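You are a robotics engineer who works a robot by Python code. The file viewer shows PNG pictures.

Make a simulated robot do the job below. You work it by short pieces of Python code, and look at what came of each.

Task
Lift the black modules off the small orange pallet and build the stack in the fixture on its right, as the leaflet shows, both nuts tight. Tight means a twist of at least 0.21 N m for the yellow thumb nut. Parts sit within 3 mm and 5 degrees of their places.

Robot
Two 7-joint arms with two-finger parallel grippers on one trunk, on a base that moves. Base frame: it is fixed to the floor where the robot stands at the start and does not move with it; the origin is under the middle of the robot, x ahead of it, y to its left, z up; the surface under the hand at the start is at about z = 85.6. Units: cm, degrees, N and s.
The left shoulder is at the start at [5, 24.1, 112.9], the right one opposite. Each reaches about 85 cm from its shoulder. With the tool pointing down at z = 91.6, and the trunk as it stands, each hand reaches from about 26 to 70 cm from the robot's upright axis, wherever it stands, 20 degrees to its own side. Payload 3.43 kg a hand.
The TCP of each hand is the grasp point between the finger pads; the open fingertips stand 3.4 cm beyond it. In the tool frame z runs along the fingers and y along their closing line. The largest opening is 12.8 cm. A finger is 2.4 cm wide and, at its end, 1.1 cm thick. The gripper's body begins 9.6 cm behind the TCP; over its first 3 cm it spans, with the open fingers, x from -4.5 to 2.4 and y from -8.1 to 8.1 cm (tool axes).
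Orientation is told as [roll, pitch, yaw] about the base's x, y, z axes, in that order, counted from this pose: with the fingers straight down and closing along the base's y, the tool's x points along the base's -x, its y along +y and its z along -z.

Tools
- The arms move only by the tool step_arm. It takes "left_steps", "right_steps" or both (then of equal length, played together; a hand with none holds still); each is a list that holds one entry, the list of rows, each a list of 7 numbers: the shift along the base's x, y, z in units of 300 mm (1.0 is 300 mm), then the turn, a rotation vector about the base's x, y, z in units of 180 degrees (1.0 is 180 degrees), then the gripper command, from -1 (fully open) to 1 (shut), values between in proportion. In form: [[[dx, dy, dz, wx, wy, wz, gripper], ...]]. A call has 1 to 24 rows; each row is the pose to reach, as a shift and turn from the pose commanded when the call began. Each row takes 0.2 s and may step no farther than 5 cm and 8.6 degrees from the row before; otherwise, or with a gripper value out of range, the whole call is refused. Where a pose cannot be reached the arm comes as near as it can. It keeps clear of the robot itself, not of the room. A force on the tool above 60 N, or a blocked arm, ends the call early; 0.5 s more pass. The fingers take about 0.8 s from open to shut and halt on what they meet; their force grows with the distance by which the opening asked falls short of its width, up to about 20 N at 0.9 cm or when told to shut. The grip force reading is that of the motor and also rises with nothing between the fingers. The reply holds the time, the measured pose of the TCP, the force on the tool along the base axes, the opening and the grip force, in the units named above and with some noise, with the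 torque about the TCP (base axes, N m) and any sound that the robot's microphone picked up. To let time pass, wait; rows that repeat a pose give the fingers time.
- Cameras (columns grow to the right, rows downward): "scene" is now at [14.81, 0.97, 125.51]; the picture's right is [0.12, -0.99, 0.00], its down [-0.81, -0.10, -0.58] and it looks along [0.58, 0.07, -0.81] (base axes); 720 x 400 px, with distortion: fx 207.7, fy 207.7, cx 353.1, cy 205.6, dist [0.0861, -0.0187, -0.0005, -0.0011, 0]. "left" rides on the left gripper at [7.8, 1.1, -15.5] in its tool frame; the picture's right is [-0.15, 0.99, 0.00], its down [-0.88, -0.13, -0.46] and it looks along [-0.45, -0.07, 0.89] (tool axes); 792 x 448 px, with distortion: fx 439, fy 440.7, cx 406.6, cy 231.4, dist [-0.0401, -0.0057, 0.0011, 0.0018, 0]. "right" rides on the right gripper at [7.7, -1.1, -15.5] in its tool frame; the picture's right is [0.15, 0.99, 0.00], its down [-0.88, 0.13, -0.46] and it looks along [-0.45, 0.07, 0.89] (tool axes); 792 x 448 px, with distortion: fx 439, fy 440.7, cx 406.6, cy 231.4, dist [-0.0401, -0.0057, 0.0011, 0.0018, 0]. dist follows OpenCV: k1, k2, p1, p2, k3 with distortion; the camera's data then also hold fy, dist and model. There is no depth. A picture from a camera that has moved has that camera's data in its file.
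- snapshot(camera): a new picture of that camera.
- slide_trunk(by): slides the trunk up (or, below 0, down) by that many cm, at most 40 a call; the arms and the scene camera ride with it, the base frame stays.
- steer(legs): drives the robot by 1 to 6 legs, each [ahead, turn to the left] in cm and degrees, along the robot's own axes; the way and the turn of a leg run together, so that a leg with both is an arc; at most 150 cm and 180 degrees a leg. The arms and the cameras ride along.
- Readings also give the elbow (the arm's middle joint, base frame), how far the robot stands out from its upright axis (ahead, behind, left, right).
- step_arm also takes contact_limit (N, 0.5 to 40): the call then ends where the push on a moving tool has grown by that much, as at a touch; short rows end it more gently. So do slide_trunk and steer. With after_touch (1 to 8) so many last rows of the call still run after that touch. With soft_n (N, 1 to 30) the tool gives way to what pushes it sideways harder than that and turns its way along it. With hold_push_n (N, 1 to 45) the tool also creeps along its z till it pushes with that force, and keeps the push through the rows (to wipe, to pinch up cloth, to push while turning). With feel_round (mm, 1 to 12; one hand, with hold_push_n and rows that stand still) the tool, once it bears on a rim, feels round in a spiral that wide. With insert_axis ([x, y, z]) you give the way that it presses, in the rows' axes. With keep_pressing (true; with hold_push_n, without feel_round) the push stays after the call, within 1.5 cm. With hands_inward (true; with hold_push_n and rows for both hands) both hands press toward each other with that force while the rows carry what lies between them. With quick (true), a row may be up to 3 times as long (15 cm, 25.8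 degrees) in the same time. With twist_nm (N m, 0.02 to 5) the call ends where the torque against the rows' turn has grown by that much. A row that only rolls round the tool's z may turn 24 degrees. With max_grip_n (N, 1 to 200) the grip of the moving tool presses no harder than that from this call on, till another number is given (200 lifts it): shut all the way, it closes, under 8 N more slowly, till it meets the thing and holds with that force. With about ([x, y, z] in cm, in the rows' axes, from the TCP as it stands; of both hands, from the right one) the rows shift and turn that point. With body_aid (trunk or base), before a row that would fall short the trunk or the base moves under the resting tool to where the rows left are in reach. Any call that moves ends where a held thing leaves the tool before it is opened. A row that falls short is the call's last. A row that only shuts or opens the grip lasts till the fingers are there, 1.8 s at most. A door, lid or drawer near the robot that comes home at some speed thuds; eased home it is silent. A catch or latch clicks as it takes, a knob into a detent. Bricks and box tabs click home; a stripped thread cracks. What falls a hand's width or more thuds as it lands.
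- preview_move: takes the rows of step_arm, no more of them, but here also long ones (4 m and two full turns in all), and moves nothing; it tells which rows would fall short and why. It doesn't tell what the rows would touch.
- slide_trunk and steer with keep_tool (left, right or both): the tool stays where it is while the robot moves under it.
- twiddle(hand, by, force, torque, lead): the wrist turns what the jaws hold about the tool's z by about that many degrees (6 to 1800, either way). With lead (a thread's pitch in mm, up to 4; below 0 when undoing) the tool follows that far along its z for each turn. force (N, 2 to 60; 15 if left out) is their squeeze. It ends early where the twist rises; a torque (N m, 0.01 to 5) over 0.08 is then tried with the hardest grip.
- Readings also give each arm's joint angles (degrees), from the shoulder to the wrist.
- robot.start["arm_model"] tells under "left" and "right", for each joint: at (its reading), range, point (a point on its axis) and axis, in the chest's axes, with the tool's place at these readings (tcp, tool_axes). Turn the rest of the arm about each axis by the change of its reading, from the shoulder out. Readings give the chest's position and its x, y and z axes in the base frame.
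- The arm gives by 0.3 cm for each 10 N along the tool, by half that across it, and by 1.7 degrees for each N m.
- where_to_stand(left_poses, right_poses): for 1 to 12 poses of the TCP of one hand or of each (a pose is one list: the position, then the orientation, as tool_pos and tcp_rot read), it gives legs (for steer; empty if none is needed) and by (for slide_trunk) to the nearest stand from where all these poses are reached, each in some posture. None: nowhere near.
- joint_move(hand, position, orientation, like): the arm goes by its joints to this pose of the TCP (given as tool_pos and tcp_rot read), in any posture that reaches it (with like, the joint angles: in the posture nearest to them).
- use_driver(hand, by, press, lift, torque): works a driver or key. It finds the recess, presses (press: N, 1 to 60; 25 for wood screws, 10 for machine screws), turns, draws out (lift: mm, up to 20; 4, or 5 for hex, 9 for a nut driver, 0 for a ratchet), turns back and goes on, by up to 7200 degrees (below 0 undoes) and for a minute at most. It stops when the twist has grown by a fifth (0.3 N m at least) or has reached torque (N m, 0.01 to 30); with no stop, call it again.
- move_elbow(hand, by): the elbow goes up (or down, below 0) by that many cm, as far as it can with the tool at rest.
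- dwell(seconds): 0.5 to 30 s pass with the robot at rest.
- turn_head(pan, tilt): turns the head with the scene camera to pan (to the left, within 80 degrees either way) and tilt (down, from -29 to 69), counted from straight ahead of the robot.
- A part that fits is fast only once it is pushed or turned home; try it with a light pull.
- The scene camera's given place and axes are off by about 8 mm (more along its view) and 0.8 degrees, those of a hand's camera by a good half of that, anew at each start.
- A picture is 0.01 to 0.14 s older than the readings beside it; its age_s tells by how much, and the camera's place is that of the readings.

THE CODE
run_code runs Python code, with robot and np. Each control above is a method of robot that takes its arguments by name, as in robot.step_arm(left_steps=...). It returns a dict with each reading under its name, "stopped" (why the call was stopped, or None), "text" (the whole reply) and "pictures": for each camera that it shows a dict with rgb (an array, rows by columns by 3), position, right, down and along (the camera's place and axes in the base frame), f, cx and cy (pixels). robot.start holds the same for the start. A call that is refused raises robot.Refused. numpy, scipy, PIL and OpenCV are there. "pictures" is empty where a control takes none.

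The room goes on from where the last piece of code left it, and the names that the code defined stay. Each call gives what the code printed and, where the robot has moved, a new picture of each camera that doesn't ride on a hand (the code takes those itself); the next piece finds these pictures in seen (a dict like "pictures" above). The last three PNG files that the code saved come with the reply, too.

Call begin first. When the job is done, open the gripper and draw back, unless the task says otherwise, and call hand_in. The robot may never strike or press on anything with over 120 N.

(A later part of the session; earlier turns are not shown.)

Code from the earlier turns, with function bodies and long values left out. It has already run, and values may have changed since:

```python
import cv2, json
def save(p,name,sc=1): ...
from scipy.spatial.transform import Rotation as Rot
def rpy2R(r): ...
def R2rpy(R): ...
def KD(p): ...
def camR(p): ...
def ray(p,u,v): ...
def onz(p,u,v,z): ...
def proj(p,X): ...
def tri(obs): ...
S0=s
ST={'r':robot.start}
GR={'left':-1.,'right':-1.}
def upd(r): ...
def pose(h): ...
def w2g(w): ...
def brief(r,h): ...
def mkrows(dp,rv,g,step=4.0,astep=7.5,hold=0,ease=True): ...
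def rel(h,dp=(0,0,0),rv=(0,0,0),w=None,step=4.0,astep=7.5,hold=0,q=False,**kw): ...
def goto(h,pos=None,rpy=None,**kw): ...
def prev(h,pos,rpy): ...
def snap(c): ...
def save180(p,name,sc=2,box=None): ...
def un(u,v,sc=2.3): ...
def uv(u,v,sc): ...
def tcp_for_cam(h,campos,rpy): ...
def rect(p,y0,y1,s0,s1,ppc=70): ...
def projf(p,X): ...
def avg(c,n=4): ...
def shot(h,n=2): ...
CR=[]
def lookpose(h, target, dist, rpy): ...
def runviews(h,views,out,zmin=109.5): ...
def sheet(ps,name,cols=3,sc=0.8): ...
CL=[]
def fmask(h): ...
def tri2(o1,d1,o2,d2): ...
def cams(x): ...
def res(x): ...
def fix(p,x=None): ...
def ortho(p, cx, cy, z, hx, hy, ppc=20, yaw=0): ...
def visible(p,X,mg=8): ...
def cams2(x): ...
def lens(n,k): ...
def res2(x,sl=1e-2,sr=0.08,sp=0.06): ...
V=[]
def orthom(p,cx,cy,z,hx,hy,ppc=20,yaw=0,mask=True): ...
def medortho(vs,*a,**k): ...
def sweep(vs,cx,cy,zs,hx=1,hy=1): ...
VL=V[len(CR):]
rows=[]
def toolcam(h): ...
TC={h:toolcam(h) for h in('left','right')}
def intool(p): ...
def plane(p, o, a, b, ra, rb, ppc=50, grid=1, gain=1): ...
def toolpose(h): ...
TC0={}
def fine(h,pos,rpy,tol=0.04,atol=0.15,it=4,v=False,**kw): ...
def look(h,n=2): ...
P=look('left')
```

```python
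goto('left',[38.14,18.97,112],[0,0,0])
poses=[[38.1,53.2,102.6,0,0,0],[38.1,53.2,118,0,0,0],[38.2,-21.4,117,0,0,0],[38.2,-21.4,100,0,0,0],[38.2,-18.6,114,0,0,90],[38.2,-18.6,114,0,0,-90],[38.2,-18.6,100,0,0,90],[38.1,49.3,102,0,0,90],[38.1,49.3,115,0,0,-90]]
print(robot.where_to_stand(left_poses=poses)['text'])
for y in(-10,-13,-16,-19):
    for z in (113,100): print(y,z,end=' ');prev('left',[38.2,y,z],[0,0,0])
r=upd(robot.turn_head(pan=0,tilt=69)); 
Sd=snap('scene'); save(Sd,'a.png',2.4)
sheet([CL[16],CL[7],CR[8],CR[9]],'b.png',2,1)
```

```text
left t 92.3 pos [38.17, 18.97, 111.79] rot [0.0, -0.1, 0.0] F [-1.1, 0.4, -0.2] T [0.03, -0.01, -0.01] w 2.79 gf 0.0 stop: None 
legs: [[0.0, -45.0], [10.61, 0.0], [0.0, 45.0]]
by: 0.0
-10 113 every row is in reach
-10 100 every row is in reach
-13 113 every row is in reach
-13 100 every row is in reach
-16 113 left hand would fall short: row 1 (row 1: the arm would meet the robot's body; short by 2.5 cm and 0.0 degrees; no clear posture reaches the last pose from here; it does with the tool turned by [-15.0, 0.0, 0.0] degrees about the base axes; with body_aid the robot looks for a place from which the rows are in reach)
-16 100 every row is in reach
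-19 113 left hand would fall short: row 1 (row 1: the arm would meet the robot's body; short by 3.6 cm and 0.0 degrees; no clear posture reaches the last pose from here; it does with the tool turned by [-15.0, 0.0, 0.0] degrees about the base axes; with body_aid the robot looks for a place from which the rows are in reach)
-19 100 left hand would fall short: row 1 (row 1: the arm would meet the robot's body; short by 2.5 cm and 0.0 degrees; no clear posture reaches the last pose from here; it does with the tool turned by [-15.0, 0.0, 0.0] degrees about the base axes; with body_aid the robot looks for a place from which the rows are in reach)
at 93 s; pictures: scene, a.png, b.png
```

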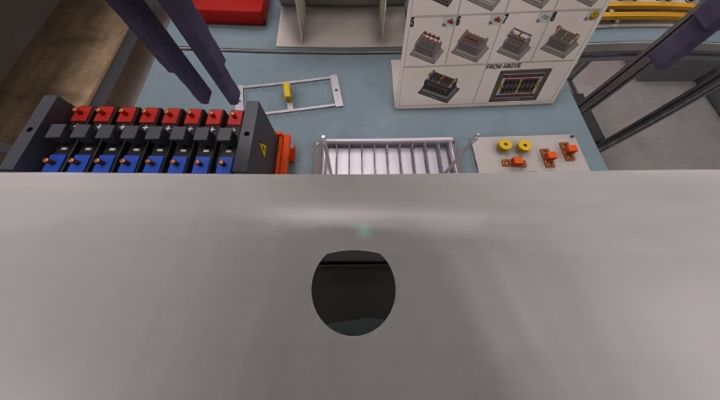

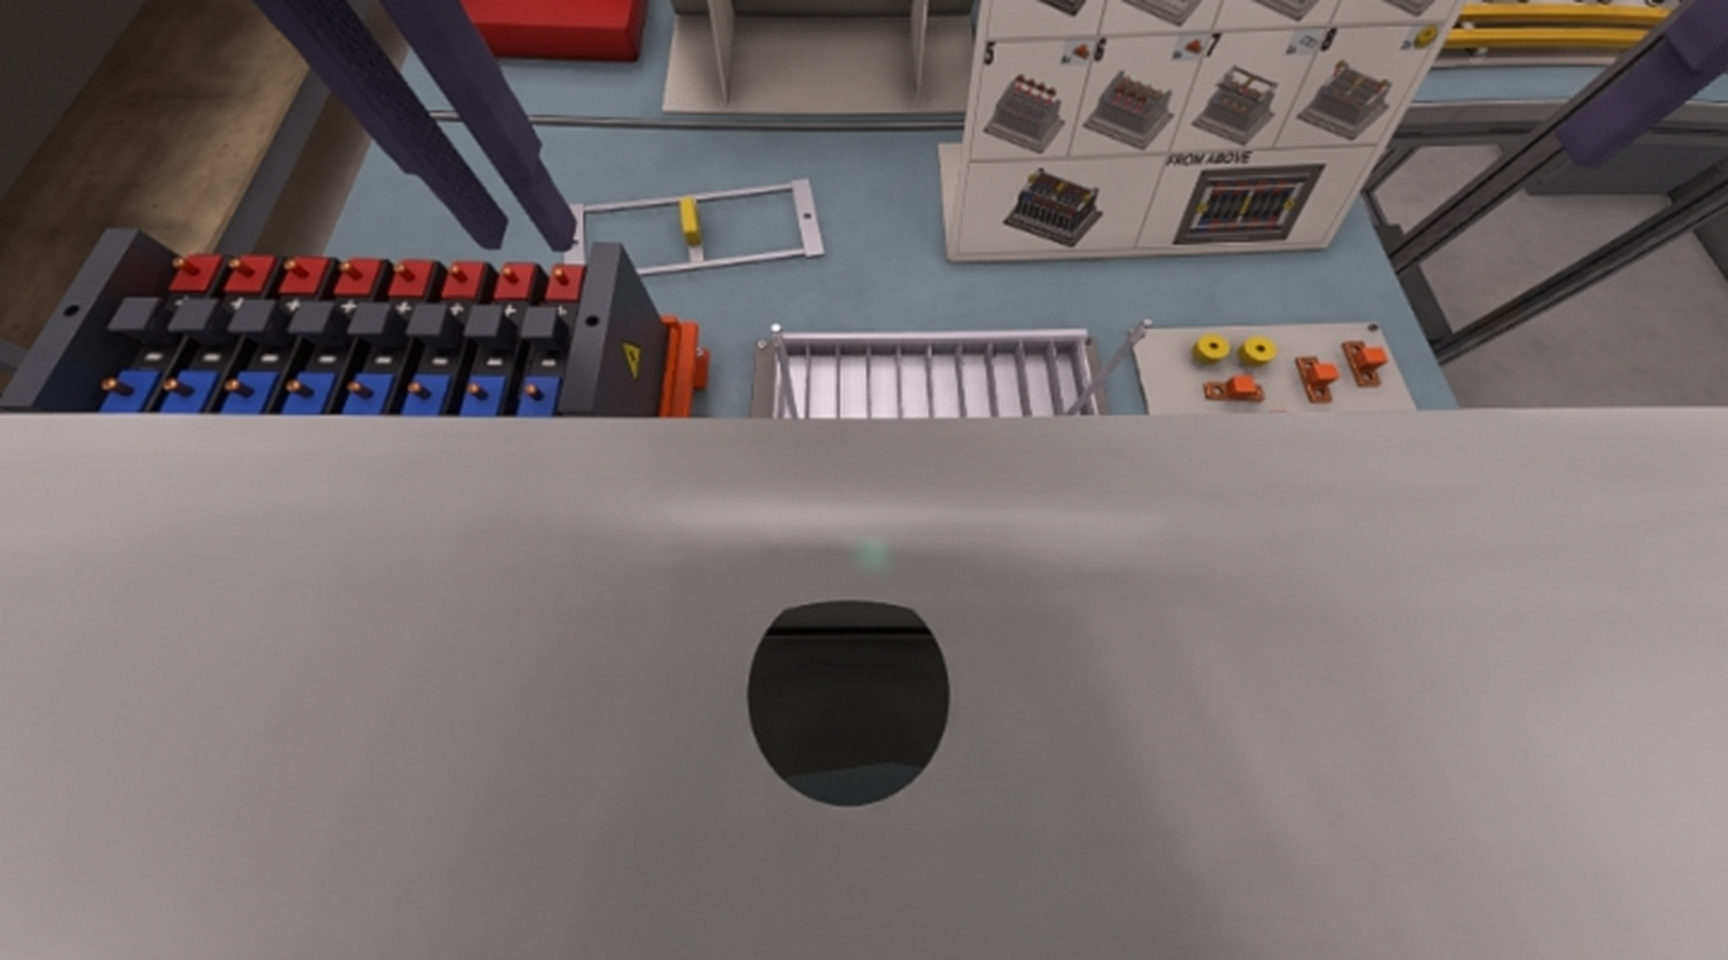

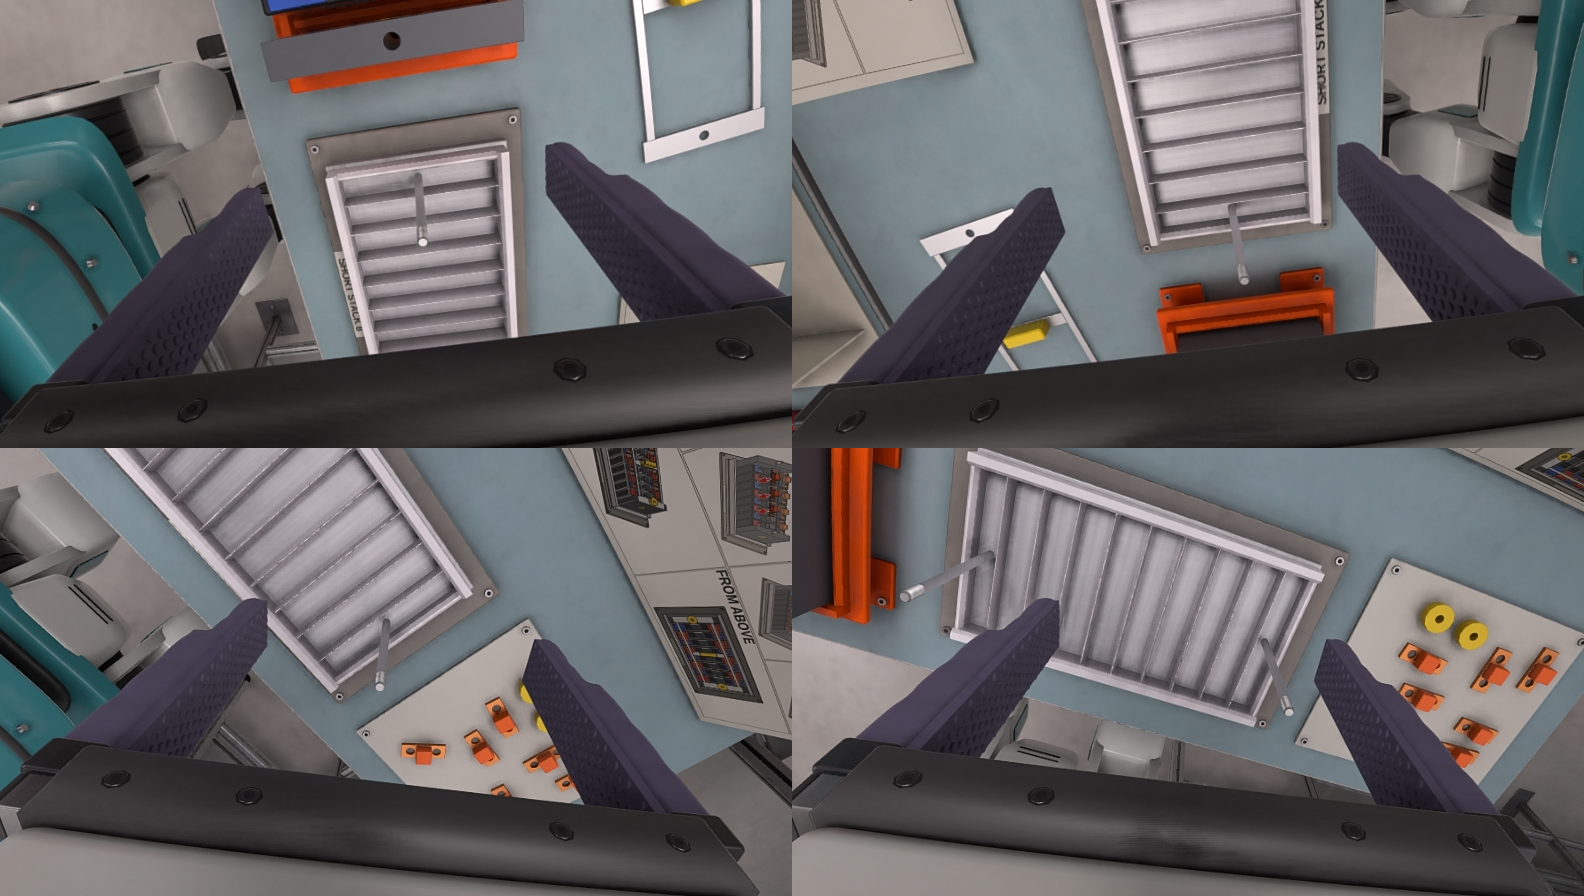

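```python
upd(robot.turn_head(pan=0,tilt=50))
print('foot',onz(V[11],181,147,0), onz(VL[16],279,318,0), onz(VL[16],212,48,0))
print('edge',onz(VL[16],240,120,85.6),onz(VL[16],320,358,85.6),onz(VL[7],1380-792,100,85.6))
for z in (5,30,60,85): print(z,'teal corner',onz(VL[16],95,122,z),onz(VL[16],165,262,z),'wheel',onz(VL[16],225,75,z))
Sd=snap('scene'); save(Sd,'a.png',2.4)
for u,v in((170,288),(254,315),(476,346),(550,395)): print(onz(S0,u,v,0),onz(S0,u,v,20))
```

```text
foot [-21.8  -68.57  -0.  ] [-21.31 -71.33   0.  ] [-14.41  19.77   0.  ]
edge [22.04 13.5  85.6 ] [ 22.59 -16.7   85.6 ] [22.89 -2.21 85.6 ]
5 teal corner [-52.48   6.82   5.  ] [-50.11 -40.14   5.  ] wheel [-11.05  12.68   5.  ]
30 teal corner [-33.8    9.57  30.  ] [-31.92 -27.82  30.  ] wheel [-0.82 14.24 30.  ]
60 teal corner [-11.39  12.88  60.  ] [-10.09 -13.02  60.  ] wheel [11.45 16.11 60.  ]
85 teal corner [ 7.28 15.63 85.  ] [ 8.1 -0.7 85. ] wheel [21.68 17.67 85.  ]
[ 35.5  105.42   0.  ] [32.2  88.77 20.  ]
[27.06 54.92  0.  ] [25.11 46.33 20.  ]
[ 28.16 -57.39   0.  ] [ 26.04 -48.09  20.  ]
[ 15.26 -84.04   0.  ] [ 15.19 -70.49  20.  ]
at 95 s; pictures: scene, a.png
```

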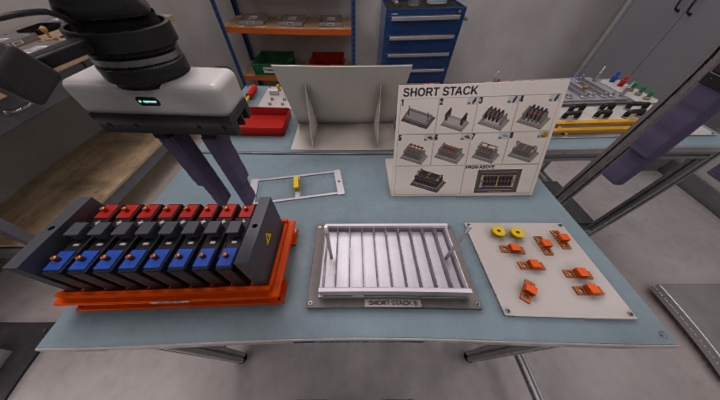

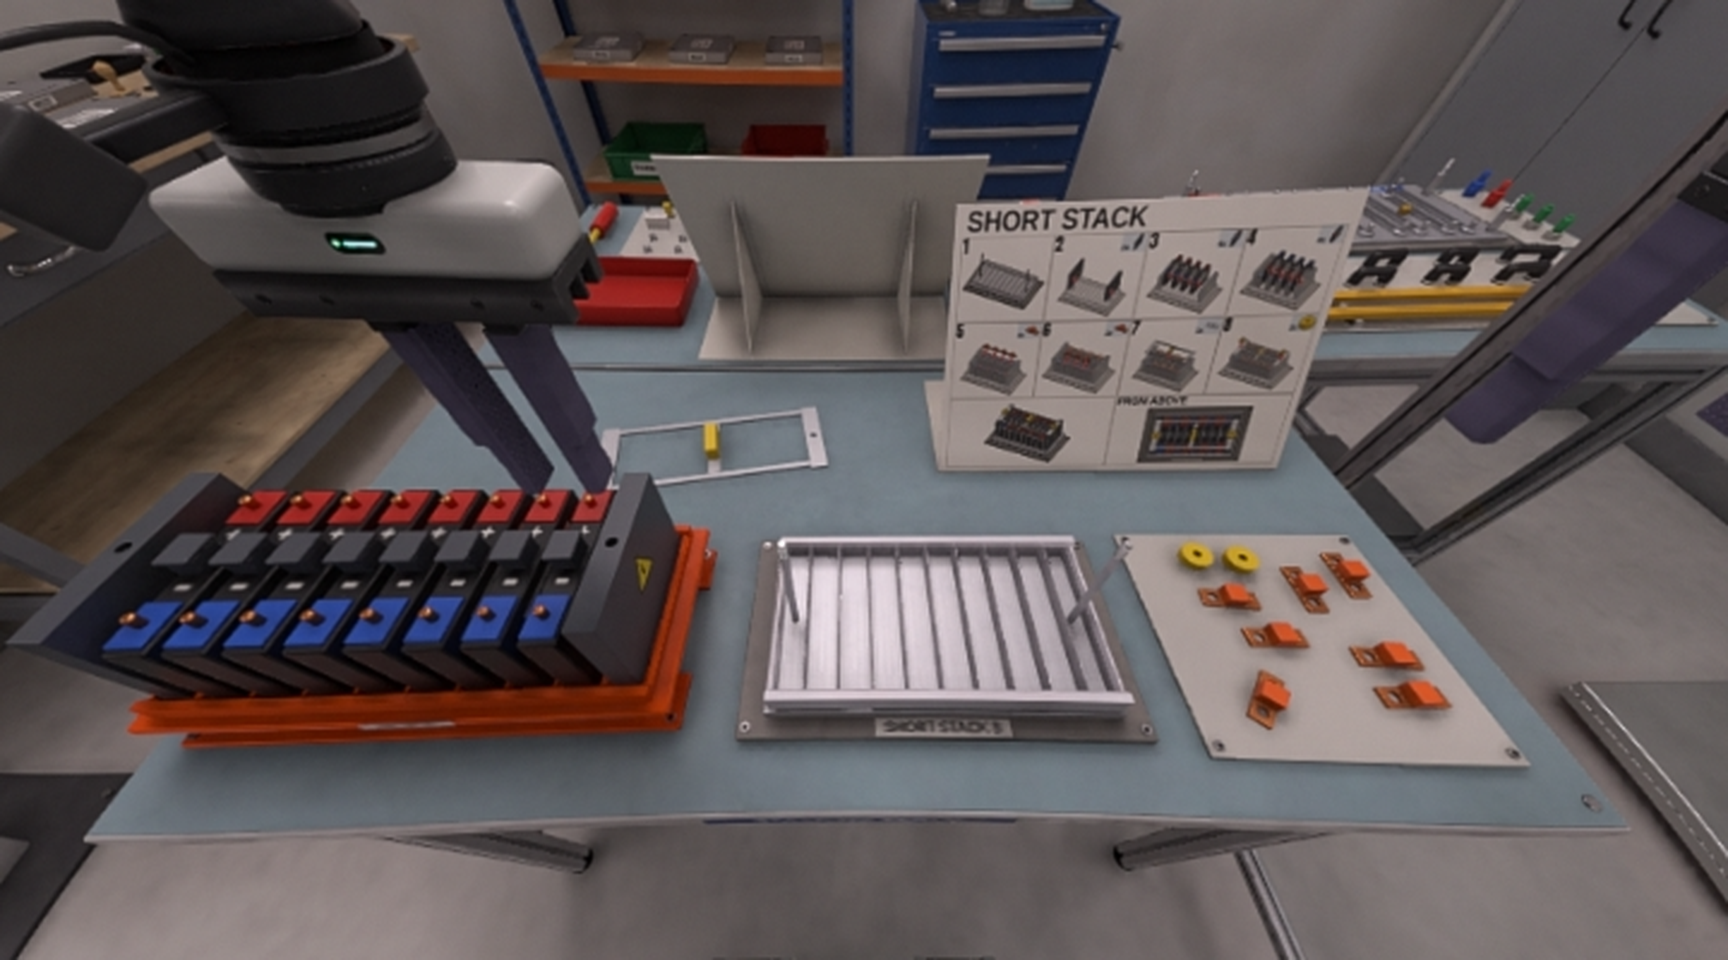

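```python
r=upd(robot.steer(legs=[[0,-20]])); print(r['text'])
print(robot.where_to_stand(left_poses=poses)['text'])
upd(robot.turn_head(pan=25,tilt=50))
```

```text
time_s: 96.3
left_tool_pos: [42.46, 4.79, 111.79]
left_tcp_rot: [-0.1, 0.2, -20.7]
left_wrist_force: [-0.4, 0.0, -0.4]
left_ft_torque: [-0.02, -0.04, -0.01]
left_grip_width: 2.79
left_grip_force: 0.1
left_joint angles: [137.7, 43.2, -119.5, 113.9, 122.9, -83.2, 59.2]
left_elbow: [35.63, 33.94, 138.18]
right_tool_pos: [21.08, -52.47, 116.05]
right_tcp_rot: [-0.1, -0.1, -20.4]
right_wrist_force: [0.5, 0.1, 1.0]
right_ft_torque: [0.0, 0.01, -0.01]
right_grip_width: 12.8
right_grip_force: 0.0
right_joint angles: [135.2, 74.2, -108.6, 101.4, -73.0, 111.9, -151.3]
right_elbow: [-6.64, -54.46, 127.93]
trunk travel left (down, up): [-38.2, 1.9]
robot x, y, heading: [-0.15, -0.16, -20.0]
stands out: [42.9, 28.0, 51.0, 59.6]
chest position: [0.06, -0.01, 121.07]
chest axes: [[0.9385, -0.3452, -0.0001], [0.3452, 0.9385, -0.0005], [0.0003, 0.0004, 1.0]]
head pan, tilt: [0.0, 49.9]
legs: [[0.0, -15.0]]
by: 0.0
at 98 s; pictures: scene
```

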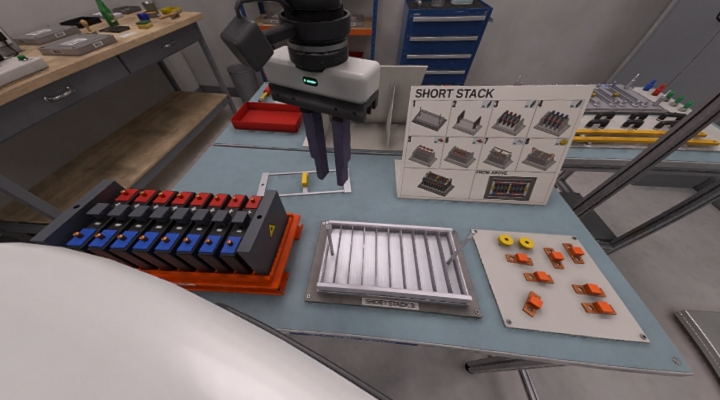

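```python
for ps in poses:
    print(ps,end=' '); prev('left',ps[:3],ps[3:]); 
    print('    ',robot.where_to_stand(left_poses=[ps])['text'].replace('\n',' '))
```

```text
[38.1, 53.2, 102.6, 0, 0, 0] every row is in reach
     legs: [] by: 0.0
[38.1, 53.2, 118, 0, 0, 0] left hand would fall short: row 1 (row 1: joint 1, 6 at its end (1 is at the shoulder); short by 26.9 cm and 11.0 degrees; another posture of the arm reaches the last pose; with body_aid the robot looks for a place from which the rows are in reach)
     legs: [] by: 0.0
[38.2, -21.4, 117, 0, 0, 0] every row is in reach
     legs: [[0.0, -90.0], [7.5, 0.0], [0.0, 90.0]] by: 0.0
[38.2, -21.4, 100, 0, 0, 0] every row is in reach
     legs: [] by: 0.0
[38.2, -18.6, 114, 0, 0, 90] every row is in reach
     legs: [[0.0, -90.0], [7.5, 0.0], [0.0, 90.0]] by: 0.0
[38.2, -18.6, 114, 0, 0, -90] every row is in reach
     legs: [[0.0, -90.0], [7.5, 0.0], [0.0, 90.0]] by: 0.0
[38.2, -18.6, 100, 0, 0, 90] every row is in reach
     legs: [] by: 0.0
[38.1, 49.3, 102, 0, 0, 90] every row is in reach
     legs: [] by: 0.0
[38.1, 49.3, 115, 0, 0, -90] left hand would fall short: row 1 (row 1: joint 1, 6 at its end (1 is at the shoulder); short by 22.7 cm and 35.0 degrees; another posture of the arm reaches the last pose; with body_aid the robot looks for a place from which the rows are in reach)
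     legs: [] by: 0.0
at 98 s; pictures: scene
```

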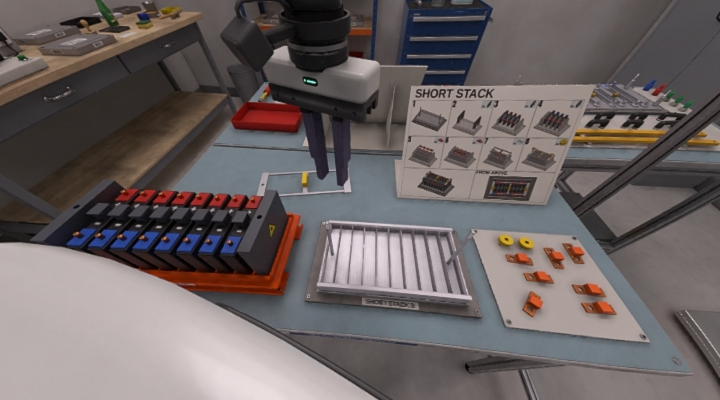

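```python
rel('left',w=12.8,hold=4,q=True)
def regist(p,refs,cx,cy,z,hx,hy,ppc=25):
    # shift (dx,dy) of where the thing appears in p against the reference views
    ref=cv2.cvtColor(medortho(refs,cx,cy,z,hx,hy,ppc),cv2.COLOR_RGB2GRAY).astype(np.float32)
    im=orthom(p,cx,cy,z,hx+0.8,hy+0.8,ppc)
    if np.isnan(im).mean()>0.25: return None
    im=np.nan_to_num(im.mean(2),nan=float(np.nanmean(im))).astype(np.float32)
    c=cv2.matchTemplate(im,ref,cv2.TM_CCOEFF_NORMED); i,j=np.unravel_index(c.argmax(),c.shape)
    def sp(a,b,c_): return 0.5*(a-c_)/(a-2*b+c_)
    if 0<i<c.shape[0]-1 and 0<j<c.shape[1]-1: di,dj=sp(*c[i-1:i+2,j]),sp(*c[i,j-1:j+2])
    else: di=dj=0
    return np.array([-(i+di-0.8*ppc)/ppc,-(j+dj-0.8*ppc)/ppc,c.max()])
def check(p):
    for n,a in dict(label=(28.4,-8,86,0.6,4),sFL=(47.7,9.8,86.3,0.8,0.8),sNL=(28.6,9.8,86.3,0.8,0.8),sFR=(47.7,-25.3,86.3,0.8,0.8),sNR=(28.6,-25.3,86.3,0.8,0.8),mat=(48.5,-31,85.8,0.8,0.8),rodL=(38.15,5.81,100.65,.36,.36),rodR=(38.17,-21.43,100.65,.36,.36)).items():
        if visible(p,a[:3]): print('  ',n,regist(p,V,*a))
for pos in([39,2,112],[39,-18,112]):
    goto('left',pos,[0,0,0]); P=look('left'); check(P)
save(P,'a.png',1.5)
```

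```text
left t 100.9 pos [39.09, 1.98, 111.96] rot [0.2, -0.1, 0.1] F [0.6, -0.8, -0.7] T [-0.02, 0.01, 0.03] w 12.8 gf 0.1 stop: None 
   sFL [-0.08 -0.03  0.94]
   sFR [-0.34  0.06  0.25]
   sNR [-0.05 -0.01  0.91]
   mat [-0.06 -0.02  0.93]
   rodL [-0.09 -0.03  0.86]
   rodR [-0.1  -0.    0.84]
left t 102.9 pos [38.88, -17.98, 112.23] rot [0.1, 0.0, 0.1] F [0.3, 0.2, 0.6] T [-0.04, 0.01, 0.0] w 12.8 gf 0.1 stop: None 
   sFL [-0.2  -0.42  0.43]
   sFR [ 0.02 -0.2   0.94]
   mat [ 0.02 -0.22  0.96]
   rodR [ 0.   -0.21  0.92]
at 103 s; pictures: scene, a.png
```

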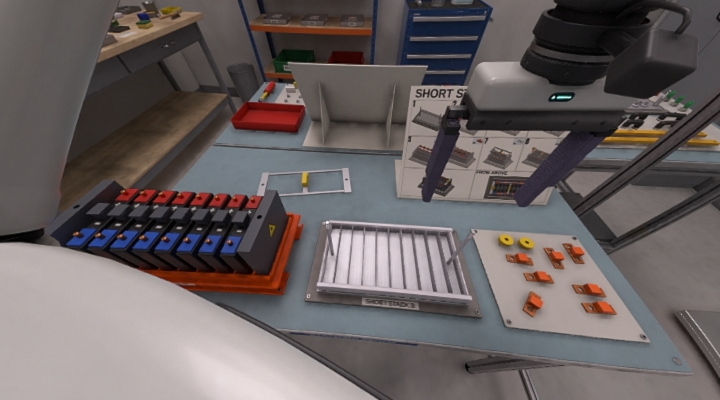

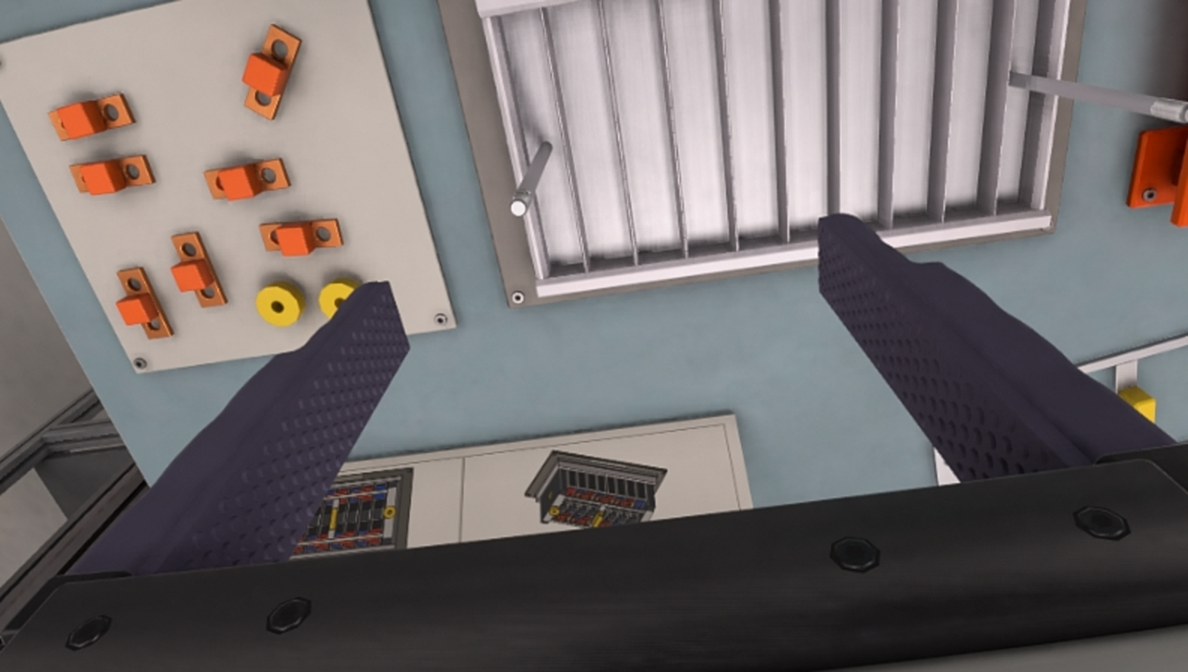

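```python
goto('left',[38.14,18.97,112],[0,0,0])
goto('left',[38.14,18.97,106],[0,0,0],w=2.8,step=1,hold=3)
p0,_=pose('left')
for i in range(3):
    r=upd(robot.dwell(seconds=0.7)); print(pose('left')[0]-p0,r['left_tcp_rot'])
cum=np.zeros(3)
for d in [(0.05,0,0)]*3+[(-0.05,0,0)]*4+[(0,0.05,0)]*3+[(0,-0.05,0)]*4+[(0,0,0)]*2:
    r=rel('left',d,q=True,hold=2); cum+=d; print(cum,pose('left')[0]-p0,r['left_tcp_rot'])
```

```text
left t 106.0 pos [38.03, 19.29, 111.69] rot [-0.2, -0.1, 0.0] F [0.9, 0.3, 0.1] T [0.0, 0.0, 0.0] w 12.8 gf 0.1 stop: None 
left t 108.0 pos [38.17, 18.98, 106.13] rot [0.0, 0.1, 0.0] F [0.2, 0.3, 0.4] T [-0.03, 0.01, 0.03] w 2.76 gf 0.0 stop: None {'left_mean force': [0.52, -0.09, -0.13], 'right_mean force': [0.18, 0.17, 0.09]}
[0.   0.   0.01] [0.0, 0.1, 0.0]
[0.   0.   0.01] [0.0, 0.1, 0.0]
[0.   0.   0.01] [0.0, 0.1, 0.0]
[0.05 0.   0.  ] [0.   0.   0.01] [0.0, 0.1, 0.0]
[0.1 0.  0. ] [ 0.06 -0.2   0.03] [0.0, 0.1, 0.0]
[0.15 0.   0.  ] [ 0.06 -0.2   0.03] [0.0, 0.1, 0.0]
[0.1 0.  0. ] [ 0.06 -0.2   0.03] [0.0, 0.1, 0.0]
[0.05 0.   0.  ] [ 0.   -0.18 -0.03] [0.0, 0.1, 0.0]
[0. 0. 0.] [ 0.01 -0.18 -0.03] [0.0, 0.1, 0.0]
[-0.05  0.    0.  ] [ 0.01 -0.18 -0.03] [0.0, 0.1, 0.0]
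[-0.05  0.05  0.  ] [0.11 0.02 0.04] [-0.1, 0.1, 0.0]
[-0.05  0.1   0.  ] [0.11 0.01 0.04] [0.0, 0.1, 0.0]
[-0.05  0.15  0.  ] [0.11 0.01 0.04] [0.0, 0.1, 0.0]
[-0.05  0.1   0.  ] [-0.1   0.   -0.03] [0.0, 0.1, 0.0]
[-0.05  0.05  0.  ] [-0.09  0.   -0.03] [0.0, 0.1, 0.0]
[-0.05  0.    0.  ] [-0.04 -0.18  0.01] [0.0, 0.1, 0.0]
[-0.05 -0.05  0.  ] [-0.04 -0.18  0.01] [0.0, 0.1, 0.0]
[-0.05 -0.05  0.  ] [-0.04 -0.18  0.01] [0.0, 0.1, 0.0]
[-0.05 -0.05  0.  ] [-0.04 -0.18  0.01] [0.0, 0.1, 0.0]
at 121 s; pictures: scene
```

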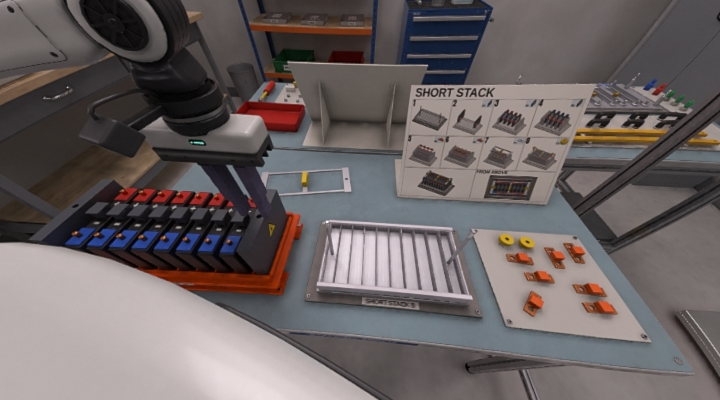

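```python
CMD={h:pose(h) for h in('left','right')}
CMD['left']=(p0+np.array([-0.05,-0.05,-0.05]),pose('left')[1])
def resync():
    for h in CMD: CMD[h]=pose(h)
def go(h,pos=None,rpy=None,d=None,learn=0.3,**kw):
    p,R=CMD[h]
    tp=p.copy() if pos is None else np.array([p[i] if pos[i] is None else pos[i] for i in range(3)],float)
    if d is not None: tp=tp+np.array(d,float)
    tR=R if rpy is None else rpy2R(rpy)
    rv=Rot.from_matrix(tR@R.T).as_rotvec(degrees=True)
    r=rel(h,tp-p,rv,**kw)
    mp,mR=pose(h); er=Rot.from_matrix(mR@tR.T).as_rotvec()
    if r['stopped'] or np.linalg.norm(mp-tp)>0.8 or np.degrees(np.linalg.norm(er))>2 or 'hold_push_n' in kw or 'soft_n' in kw:
        if not r['stopped'] and 'hold_push_n' not in kw and 'soft_n' not in kw: print('!! OFF',mp-tp,np.degrees(er)); print([l for l in r['text'].split('\n') if 'short' in l])
        CMD[h]=(mp,mR)
    else: CMD[h]=(tp+learn*(mp-tp),Rot.from_rotvec(learn*er).as_matrix()@tR)
    return r
def grip(h,w,n=4,**kw):
    GR[h]=w2g(w)
    r=upd(robot.step_arm(**{h+'_steps':[[[0,0,0,0,0,0,GR[h]]]*n]},**kw)); brief(r,h); return r
def meanF(h,s=0.6):
    r=upd(robot.dwell(seconds=s)); return np.array(r[h+'_mean force']),np.array(r[h+'_ft_torque'])
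go('left',[38.14,18.95,105.0],[0,0,0],step=0.5)
P=look('left')
print(regist(P,VL,38.14,19.0,101.1,0.7,0.7))
```

```text
left t 122.4 pos [38.15, 18.83, 104.96] rot [0.0, 0.1, 0.0] F [-0.2, 0.7, -0.2] T [-0.01, 0.0, -0.02] w 2.76 gf 0.0 stop: None 
[-0.01 -0.09  0.98]
at 123 s; pictures: scene
```

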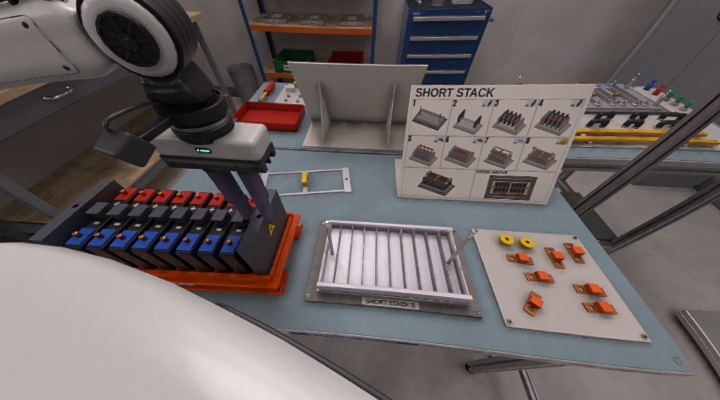

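```python
r=go('left',[38.14,18.93,102.7],[0,0,0],step=0.5,contact_limit=4)
if not r['stopped']:
    grip('left',0,6)
    print(meanF('left'))
    G1=look('left')
    go('left',d=[0,0,1.0],step=0.3)
    print(meanF('left'))
    r=go('left',d=[0,0,4],step=0.6,contact_limit=10)
    print(meanF('left'))
    P=look('left'); sheet([G1,P],'a.png',1,1.6)
```

```text
left t 124.4 pos [38.04, 18.89, 102.83] rot [0.0, 0.0, 0.0] F [-1.1, -0.8, -0.2] T [0.04, -0.03, -0.01] w 2.76 gf 0.1 stop: None 
left t 125.9 pos [38.03, 18.9, 102.82] rot [0.0, 0.0, 0.0] F [-0.6, 0.6, -0.5] T [0.02, -0.02, 0.01] w 2.19 gf 20.2 stop: None {'left_mean force': [-0.14, 0.43, -0.11], 'right_mean force': [0.2, 0.0, -0.09]}
(array([-0.08,  0.34, -0.07]), array([ 0.03, -0.01,  0.05]))
left t 128.2 pos [38.21, 18.74, 103.76] rot [-0.1, 0.0, 0.0] F [0.3, -0.3, -5.0] T [-0.05, -0.02, 0.04] w 2.19 gf 19.6 stop: None 
(array([-0.05, -0.18, -3.59]), array([ 0.03,  0.02, -0.01]))
left t 130.8 pos [38.23, 18.7, 107.82] rot [0.0, 0.0, 0.0] F [0.0, -0.4, -3.1] T [-0.01, 0.03, -0.01] w 2.19 gf 20.6 stop: None 
(array([ 0.18, -0.26, -3.95]), array([0.04, 0.02, 0.  ]))
at 132 s; pictures: scene, a.png
```

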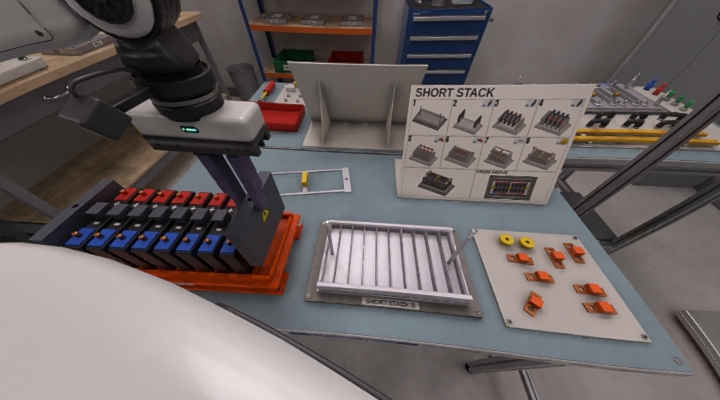

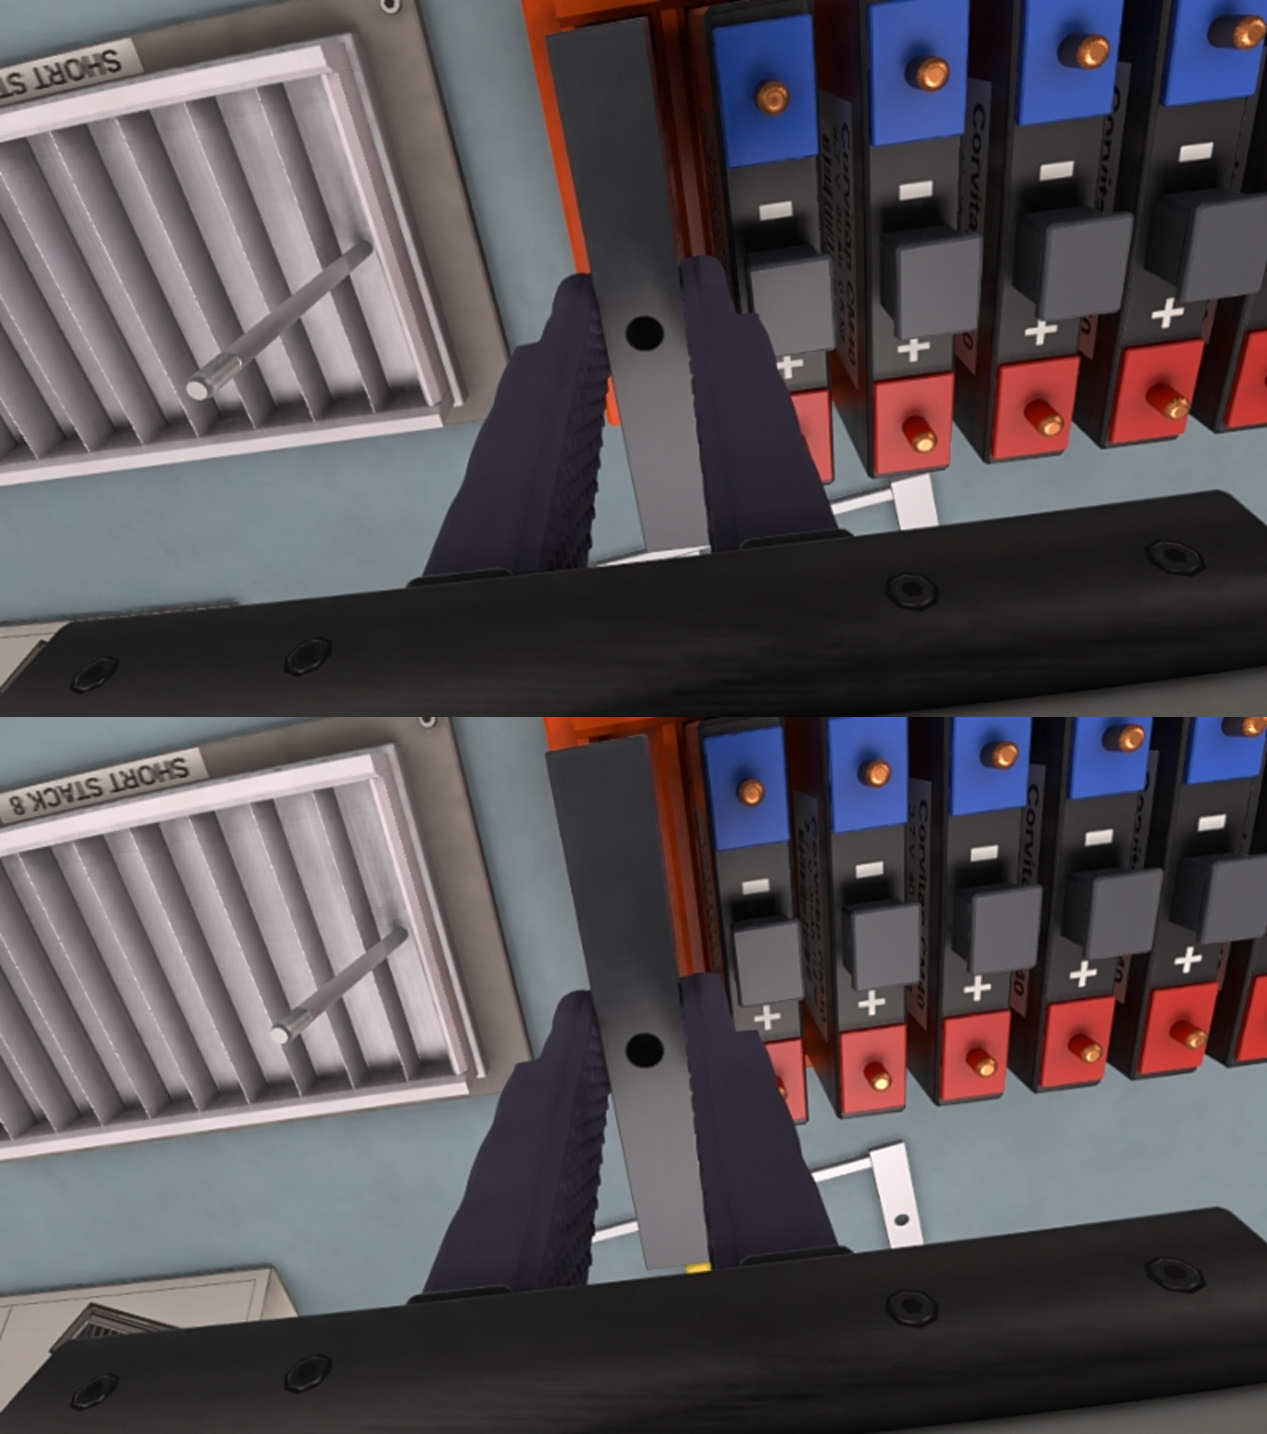

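```python
go('left',[38.2,18.8,118.5],[0,0,0],step=1.5)
def holepos(p,z=None,r=0.9,c=(0,0)):
    q=intool(p)
    im=plane(q,[0,0,z],[1,0,0],[0,1,0],(c[0]-r,c[0]+r),(c[1]-r,c[1]+r),100,grid=0).mean(2)
    m=im<(np.percentile(im,5)+np.percentile(im,60))/2
    n,lab,st,ce=cv2.connectedComponentsWithStats(m.astype(np.uint8)); k=lab[lab.shape[0]//2,lab.shape[1]//2]
    return ce[k]/100-r+np.array(c),np.sqrt(st[k,4]/np.pi)*2/100
zt=G1['tp'][2]-101.1
print(zt,holepos(G1,zt),holepos(look('left'),zt))
prev('right',[36,-42,112],[0,0,0])
go('right',[36,-44,114],[0,0,0])
prev('right',[36,-40,105],[65,0,0])
```

```text
left t 133.9 pos [38.13, 18.76, 118.44] rot [0.0, 0.1, -0.1] F [1.2, 0.7, -3.7] T [0.0, 0.01, 0.01] w 2.19 gf 19.8 stop: None 
1.7199999999999989 (array([-0.1 , -0.01]), np.float64(0.9813007019681601)) (array([-0.1 , -0.01]), np.float64(0.9782468205023456))
every row is in reach
right t 135.8 pos [35.86, -43.85, 113.79] rot [-0.2, 0.4, -0.2] F [0.1, 0.2, 0.9] T [0.02, -0.03, -0.01] w 12.8 gf 0.1 stop: None 
every row is in reach
at 136 s; pictures: scene
```

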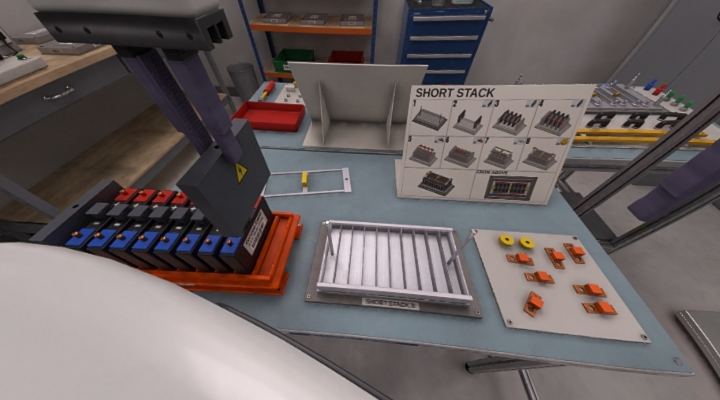

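```python
r=go('right',[36,-40,106],[60,0,0]); print(r['right_elbow'])
P=look('right'); save(P,'a.png',2)
```

```text
right t 138.1 pos [35.89, -40.02, 105.99] rot [60.1, 0.1, -0.1] F [0.3, -0.1, 0.1] T [-0.01, -0.03, 0.03] w 12.8 gf 0.0 stop: None 
[8.53, -50.8, 110.17]
at 139 s; pictures: scene, a.png
```

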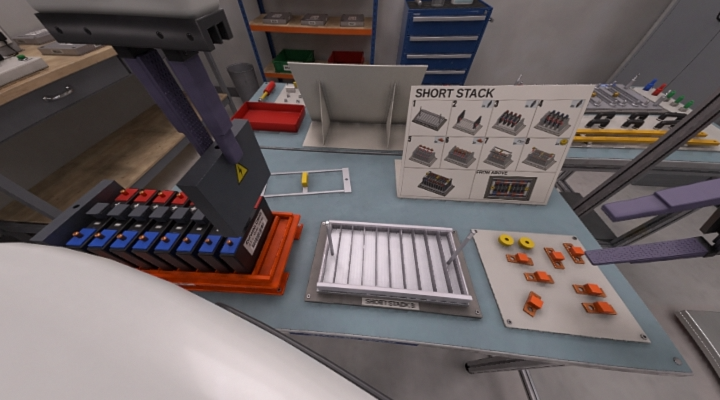

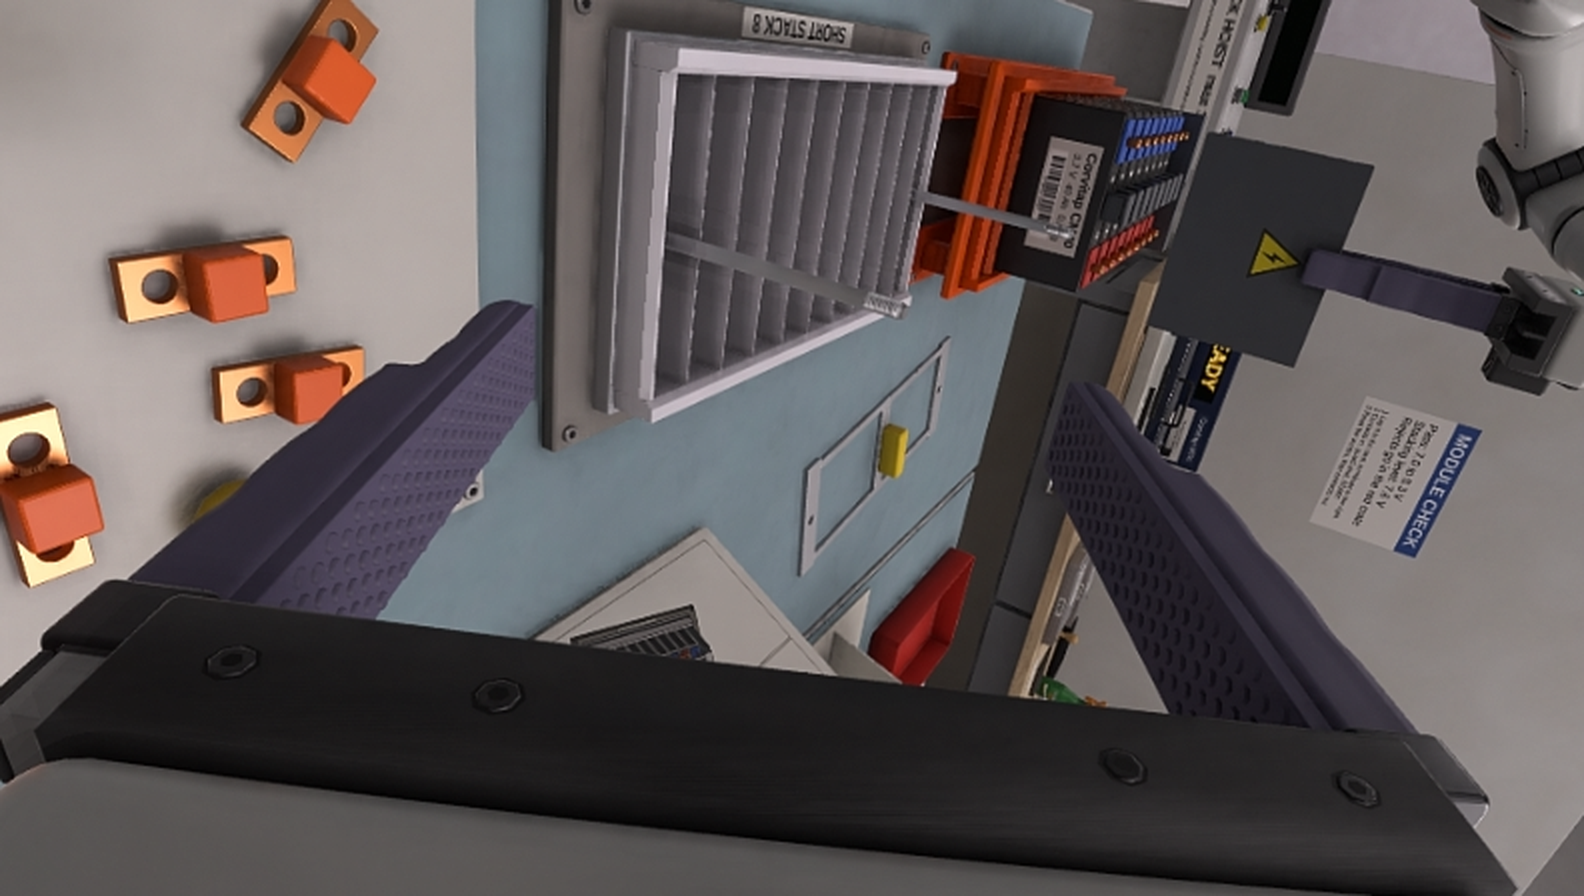

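```python
save(plane(P,[0,17.66,0],[1,0,0],[0,0,1],(28,48),(119,101),45,gain=1.5),'a.png')
```

```text
at 139 s; pictures: a.png
```

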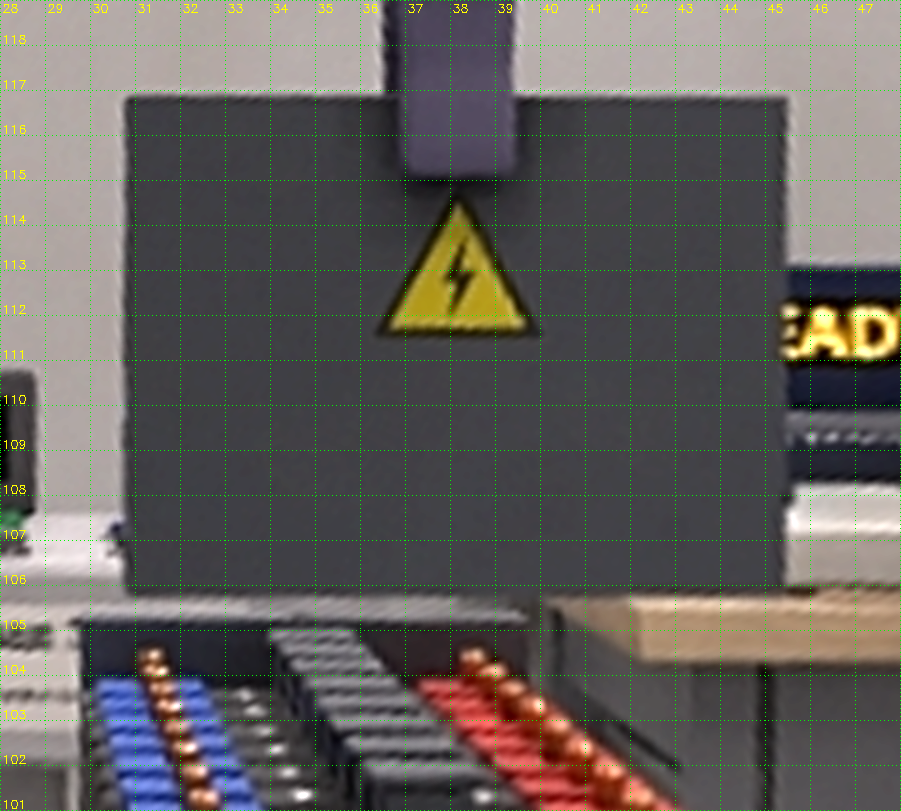

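```python
go('left',[38.1,0,116.5],[0,0,0],step=2.5)
go('left',[38.07,-20.5,116],[0,0,0],step=2.0)
r=go('left',[38.07,-21.43,114.0],[0,0,0],step=0.4,contact_limit=3)
PL=look('left');PR=look('right')
print('left');check(PL);print('right');check(PR)
print(PL['tp'],R2rpy(PL['tR']),holepos(PL,zt))
save(PL,'a.png',1.6)
save(np.hstack([plane(PR,[0,-22.53,0],[1,0,0],[0,0,1],(29,47),(114,97),50,gain=1.5),plane(PR,[0,-21.43,0],[1,0,0],[0,0,1],(34,42),(114,97),50,gain=1.5)]),'b.png')
```

```text
left t 140.6 pos [38.23, 0.07, 116.52] rot [0.0, 0.1, 0.0] F [0.4, 0.0, -3.8] T [-0.04, 0.0, 0.02] w 2.19 gf 20.0 stop: None 
left t 143.2 pos [38.02, -20.56, 116.04] rot [0.0, 0.1, -0.1] F [-0.9, 0.5, -3.4] T [-0.04, -0.02, -0.01] w 2.19 gf 20.2 stop: None 
left t 144.7 pos [38.05, -21.49, 114.01] rot [0.0, 0.1, 0.0] F [-0.4, -0.8, -3.5] T [0.01, -0.01, 0.0] w 2.19 gf 19.4 stop: None 
left
   sFL [-0.28 -0.16  0.41]
   sFR [0.6  0.8  0.11]
   mat [-0.01 -0.22  0.77]
   rodR [-0.16  0.47  0.35]
right
   label [-0.06  0.31  0.93]
   sFL [-0.31 -0.04  0.24]
   sNL [-0.09  0.37  0.65]
   sFR [-0.01  0.14  0.39]
   rodL [0.28 0.22 0.55]
   rodR [-0.5   0.36  0.63]
[ 38.03 -21.47 114.02] [0.  0.1 0. ] (array([-0.1 , -0.01]), np.float64(0.9732883546426316))
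at 146 s; pictures: scene, a.png, b.png
```

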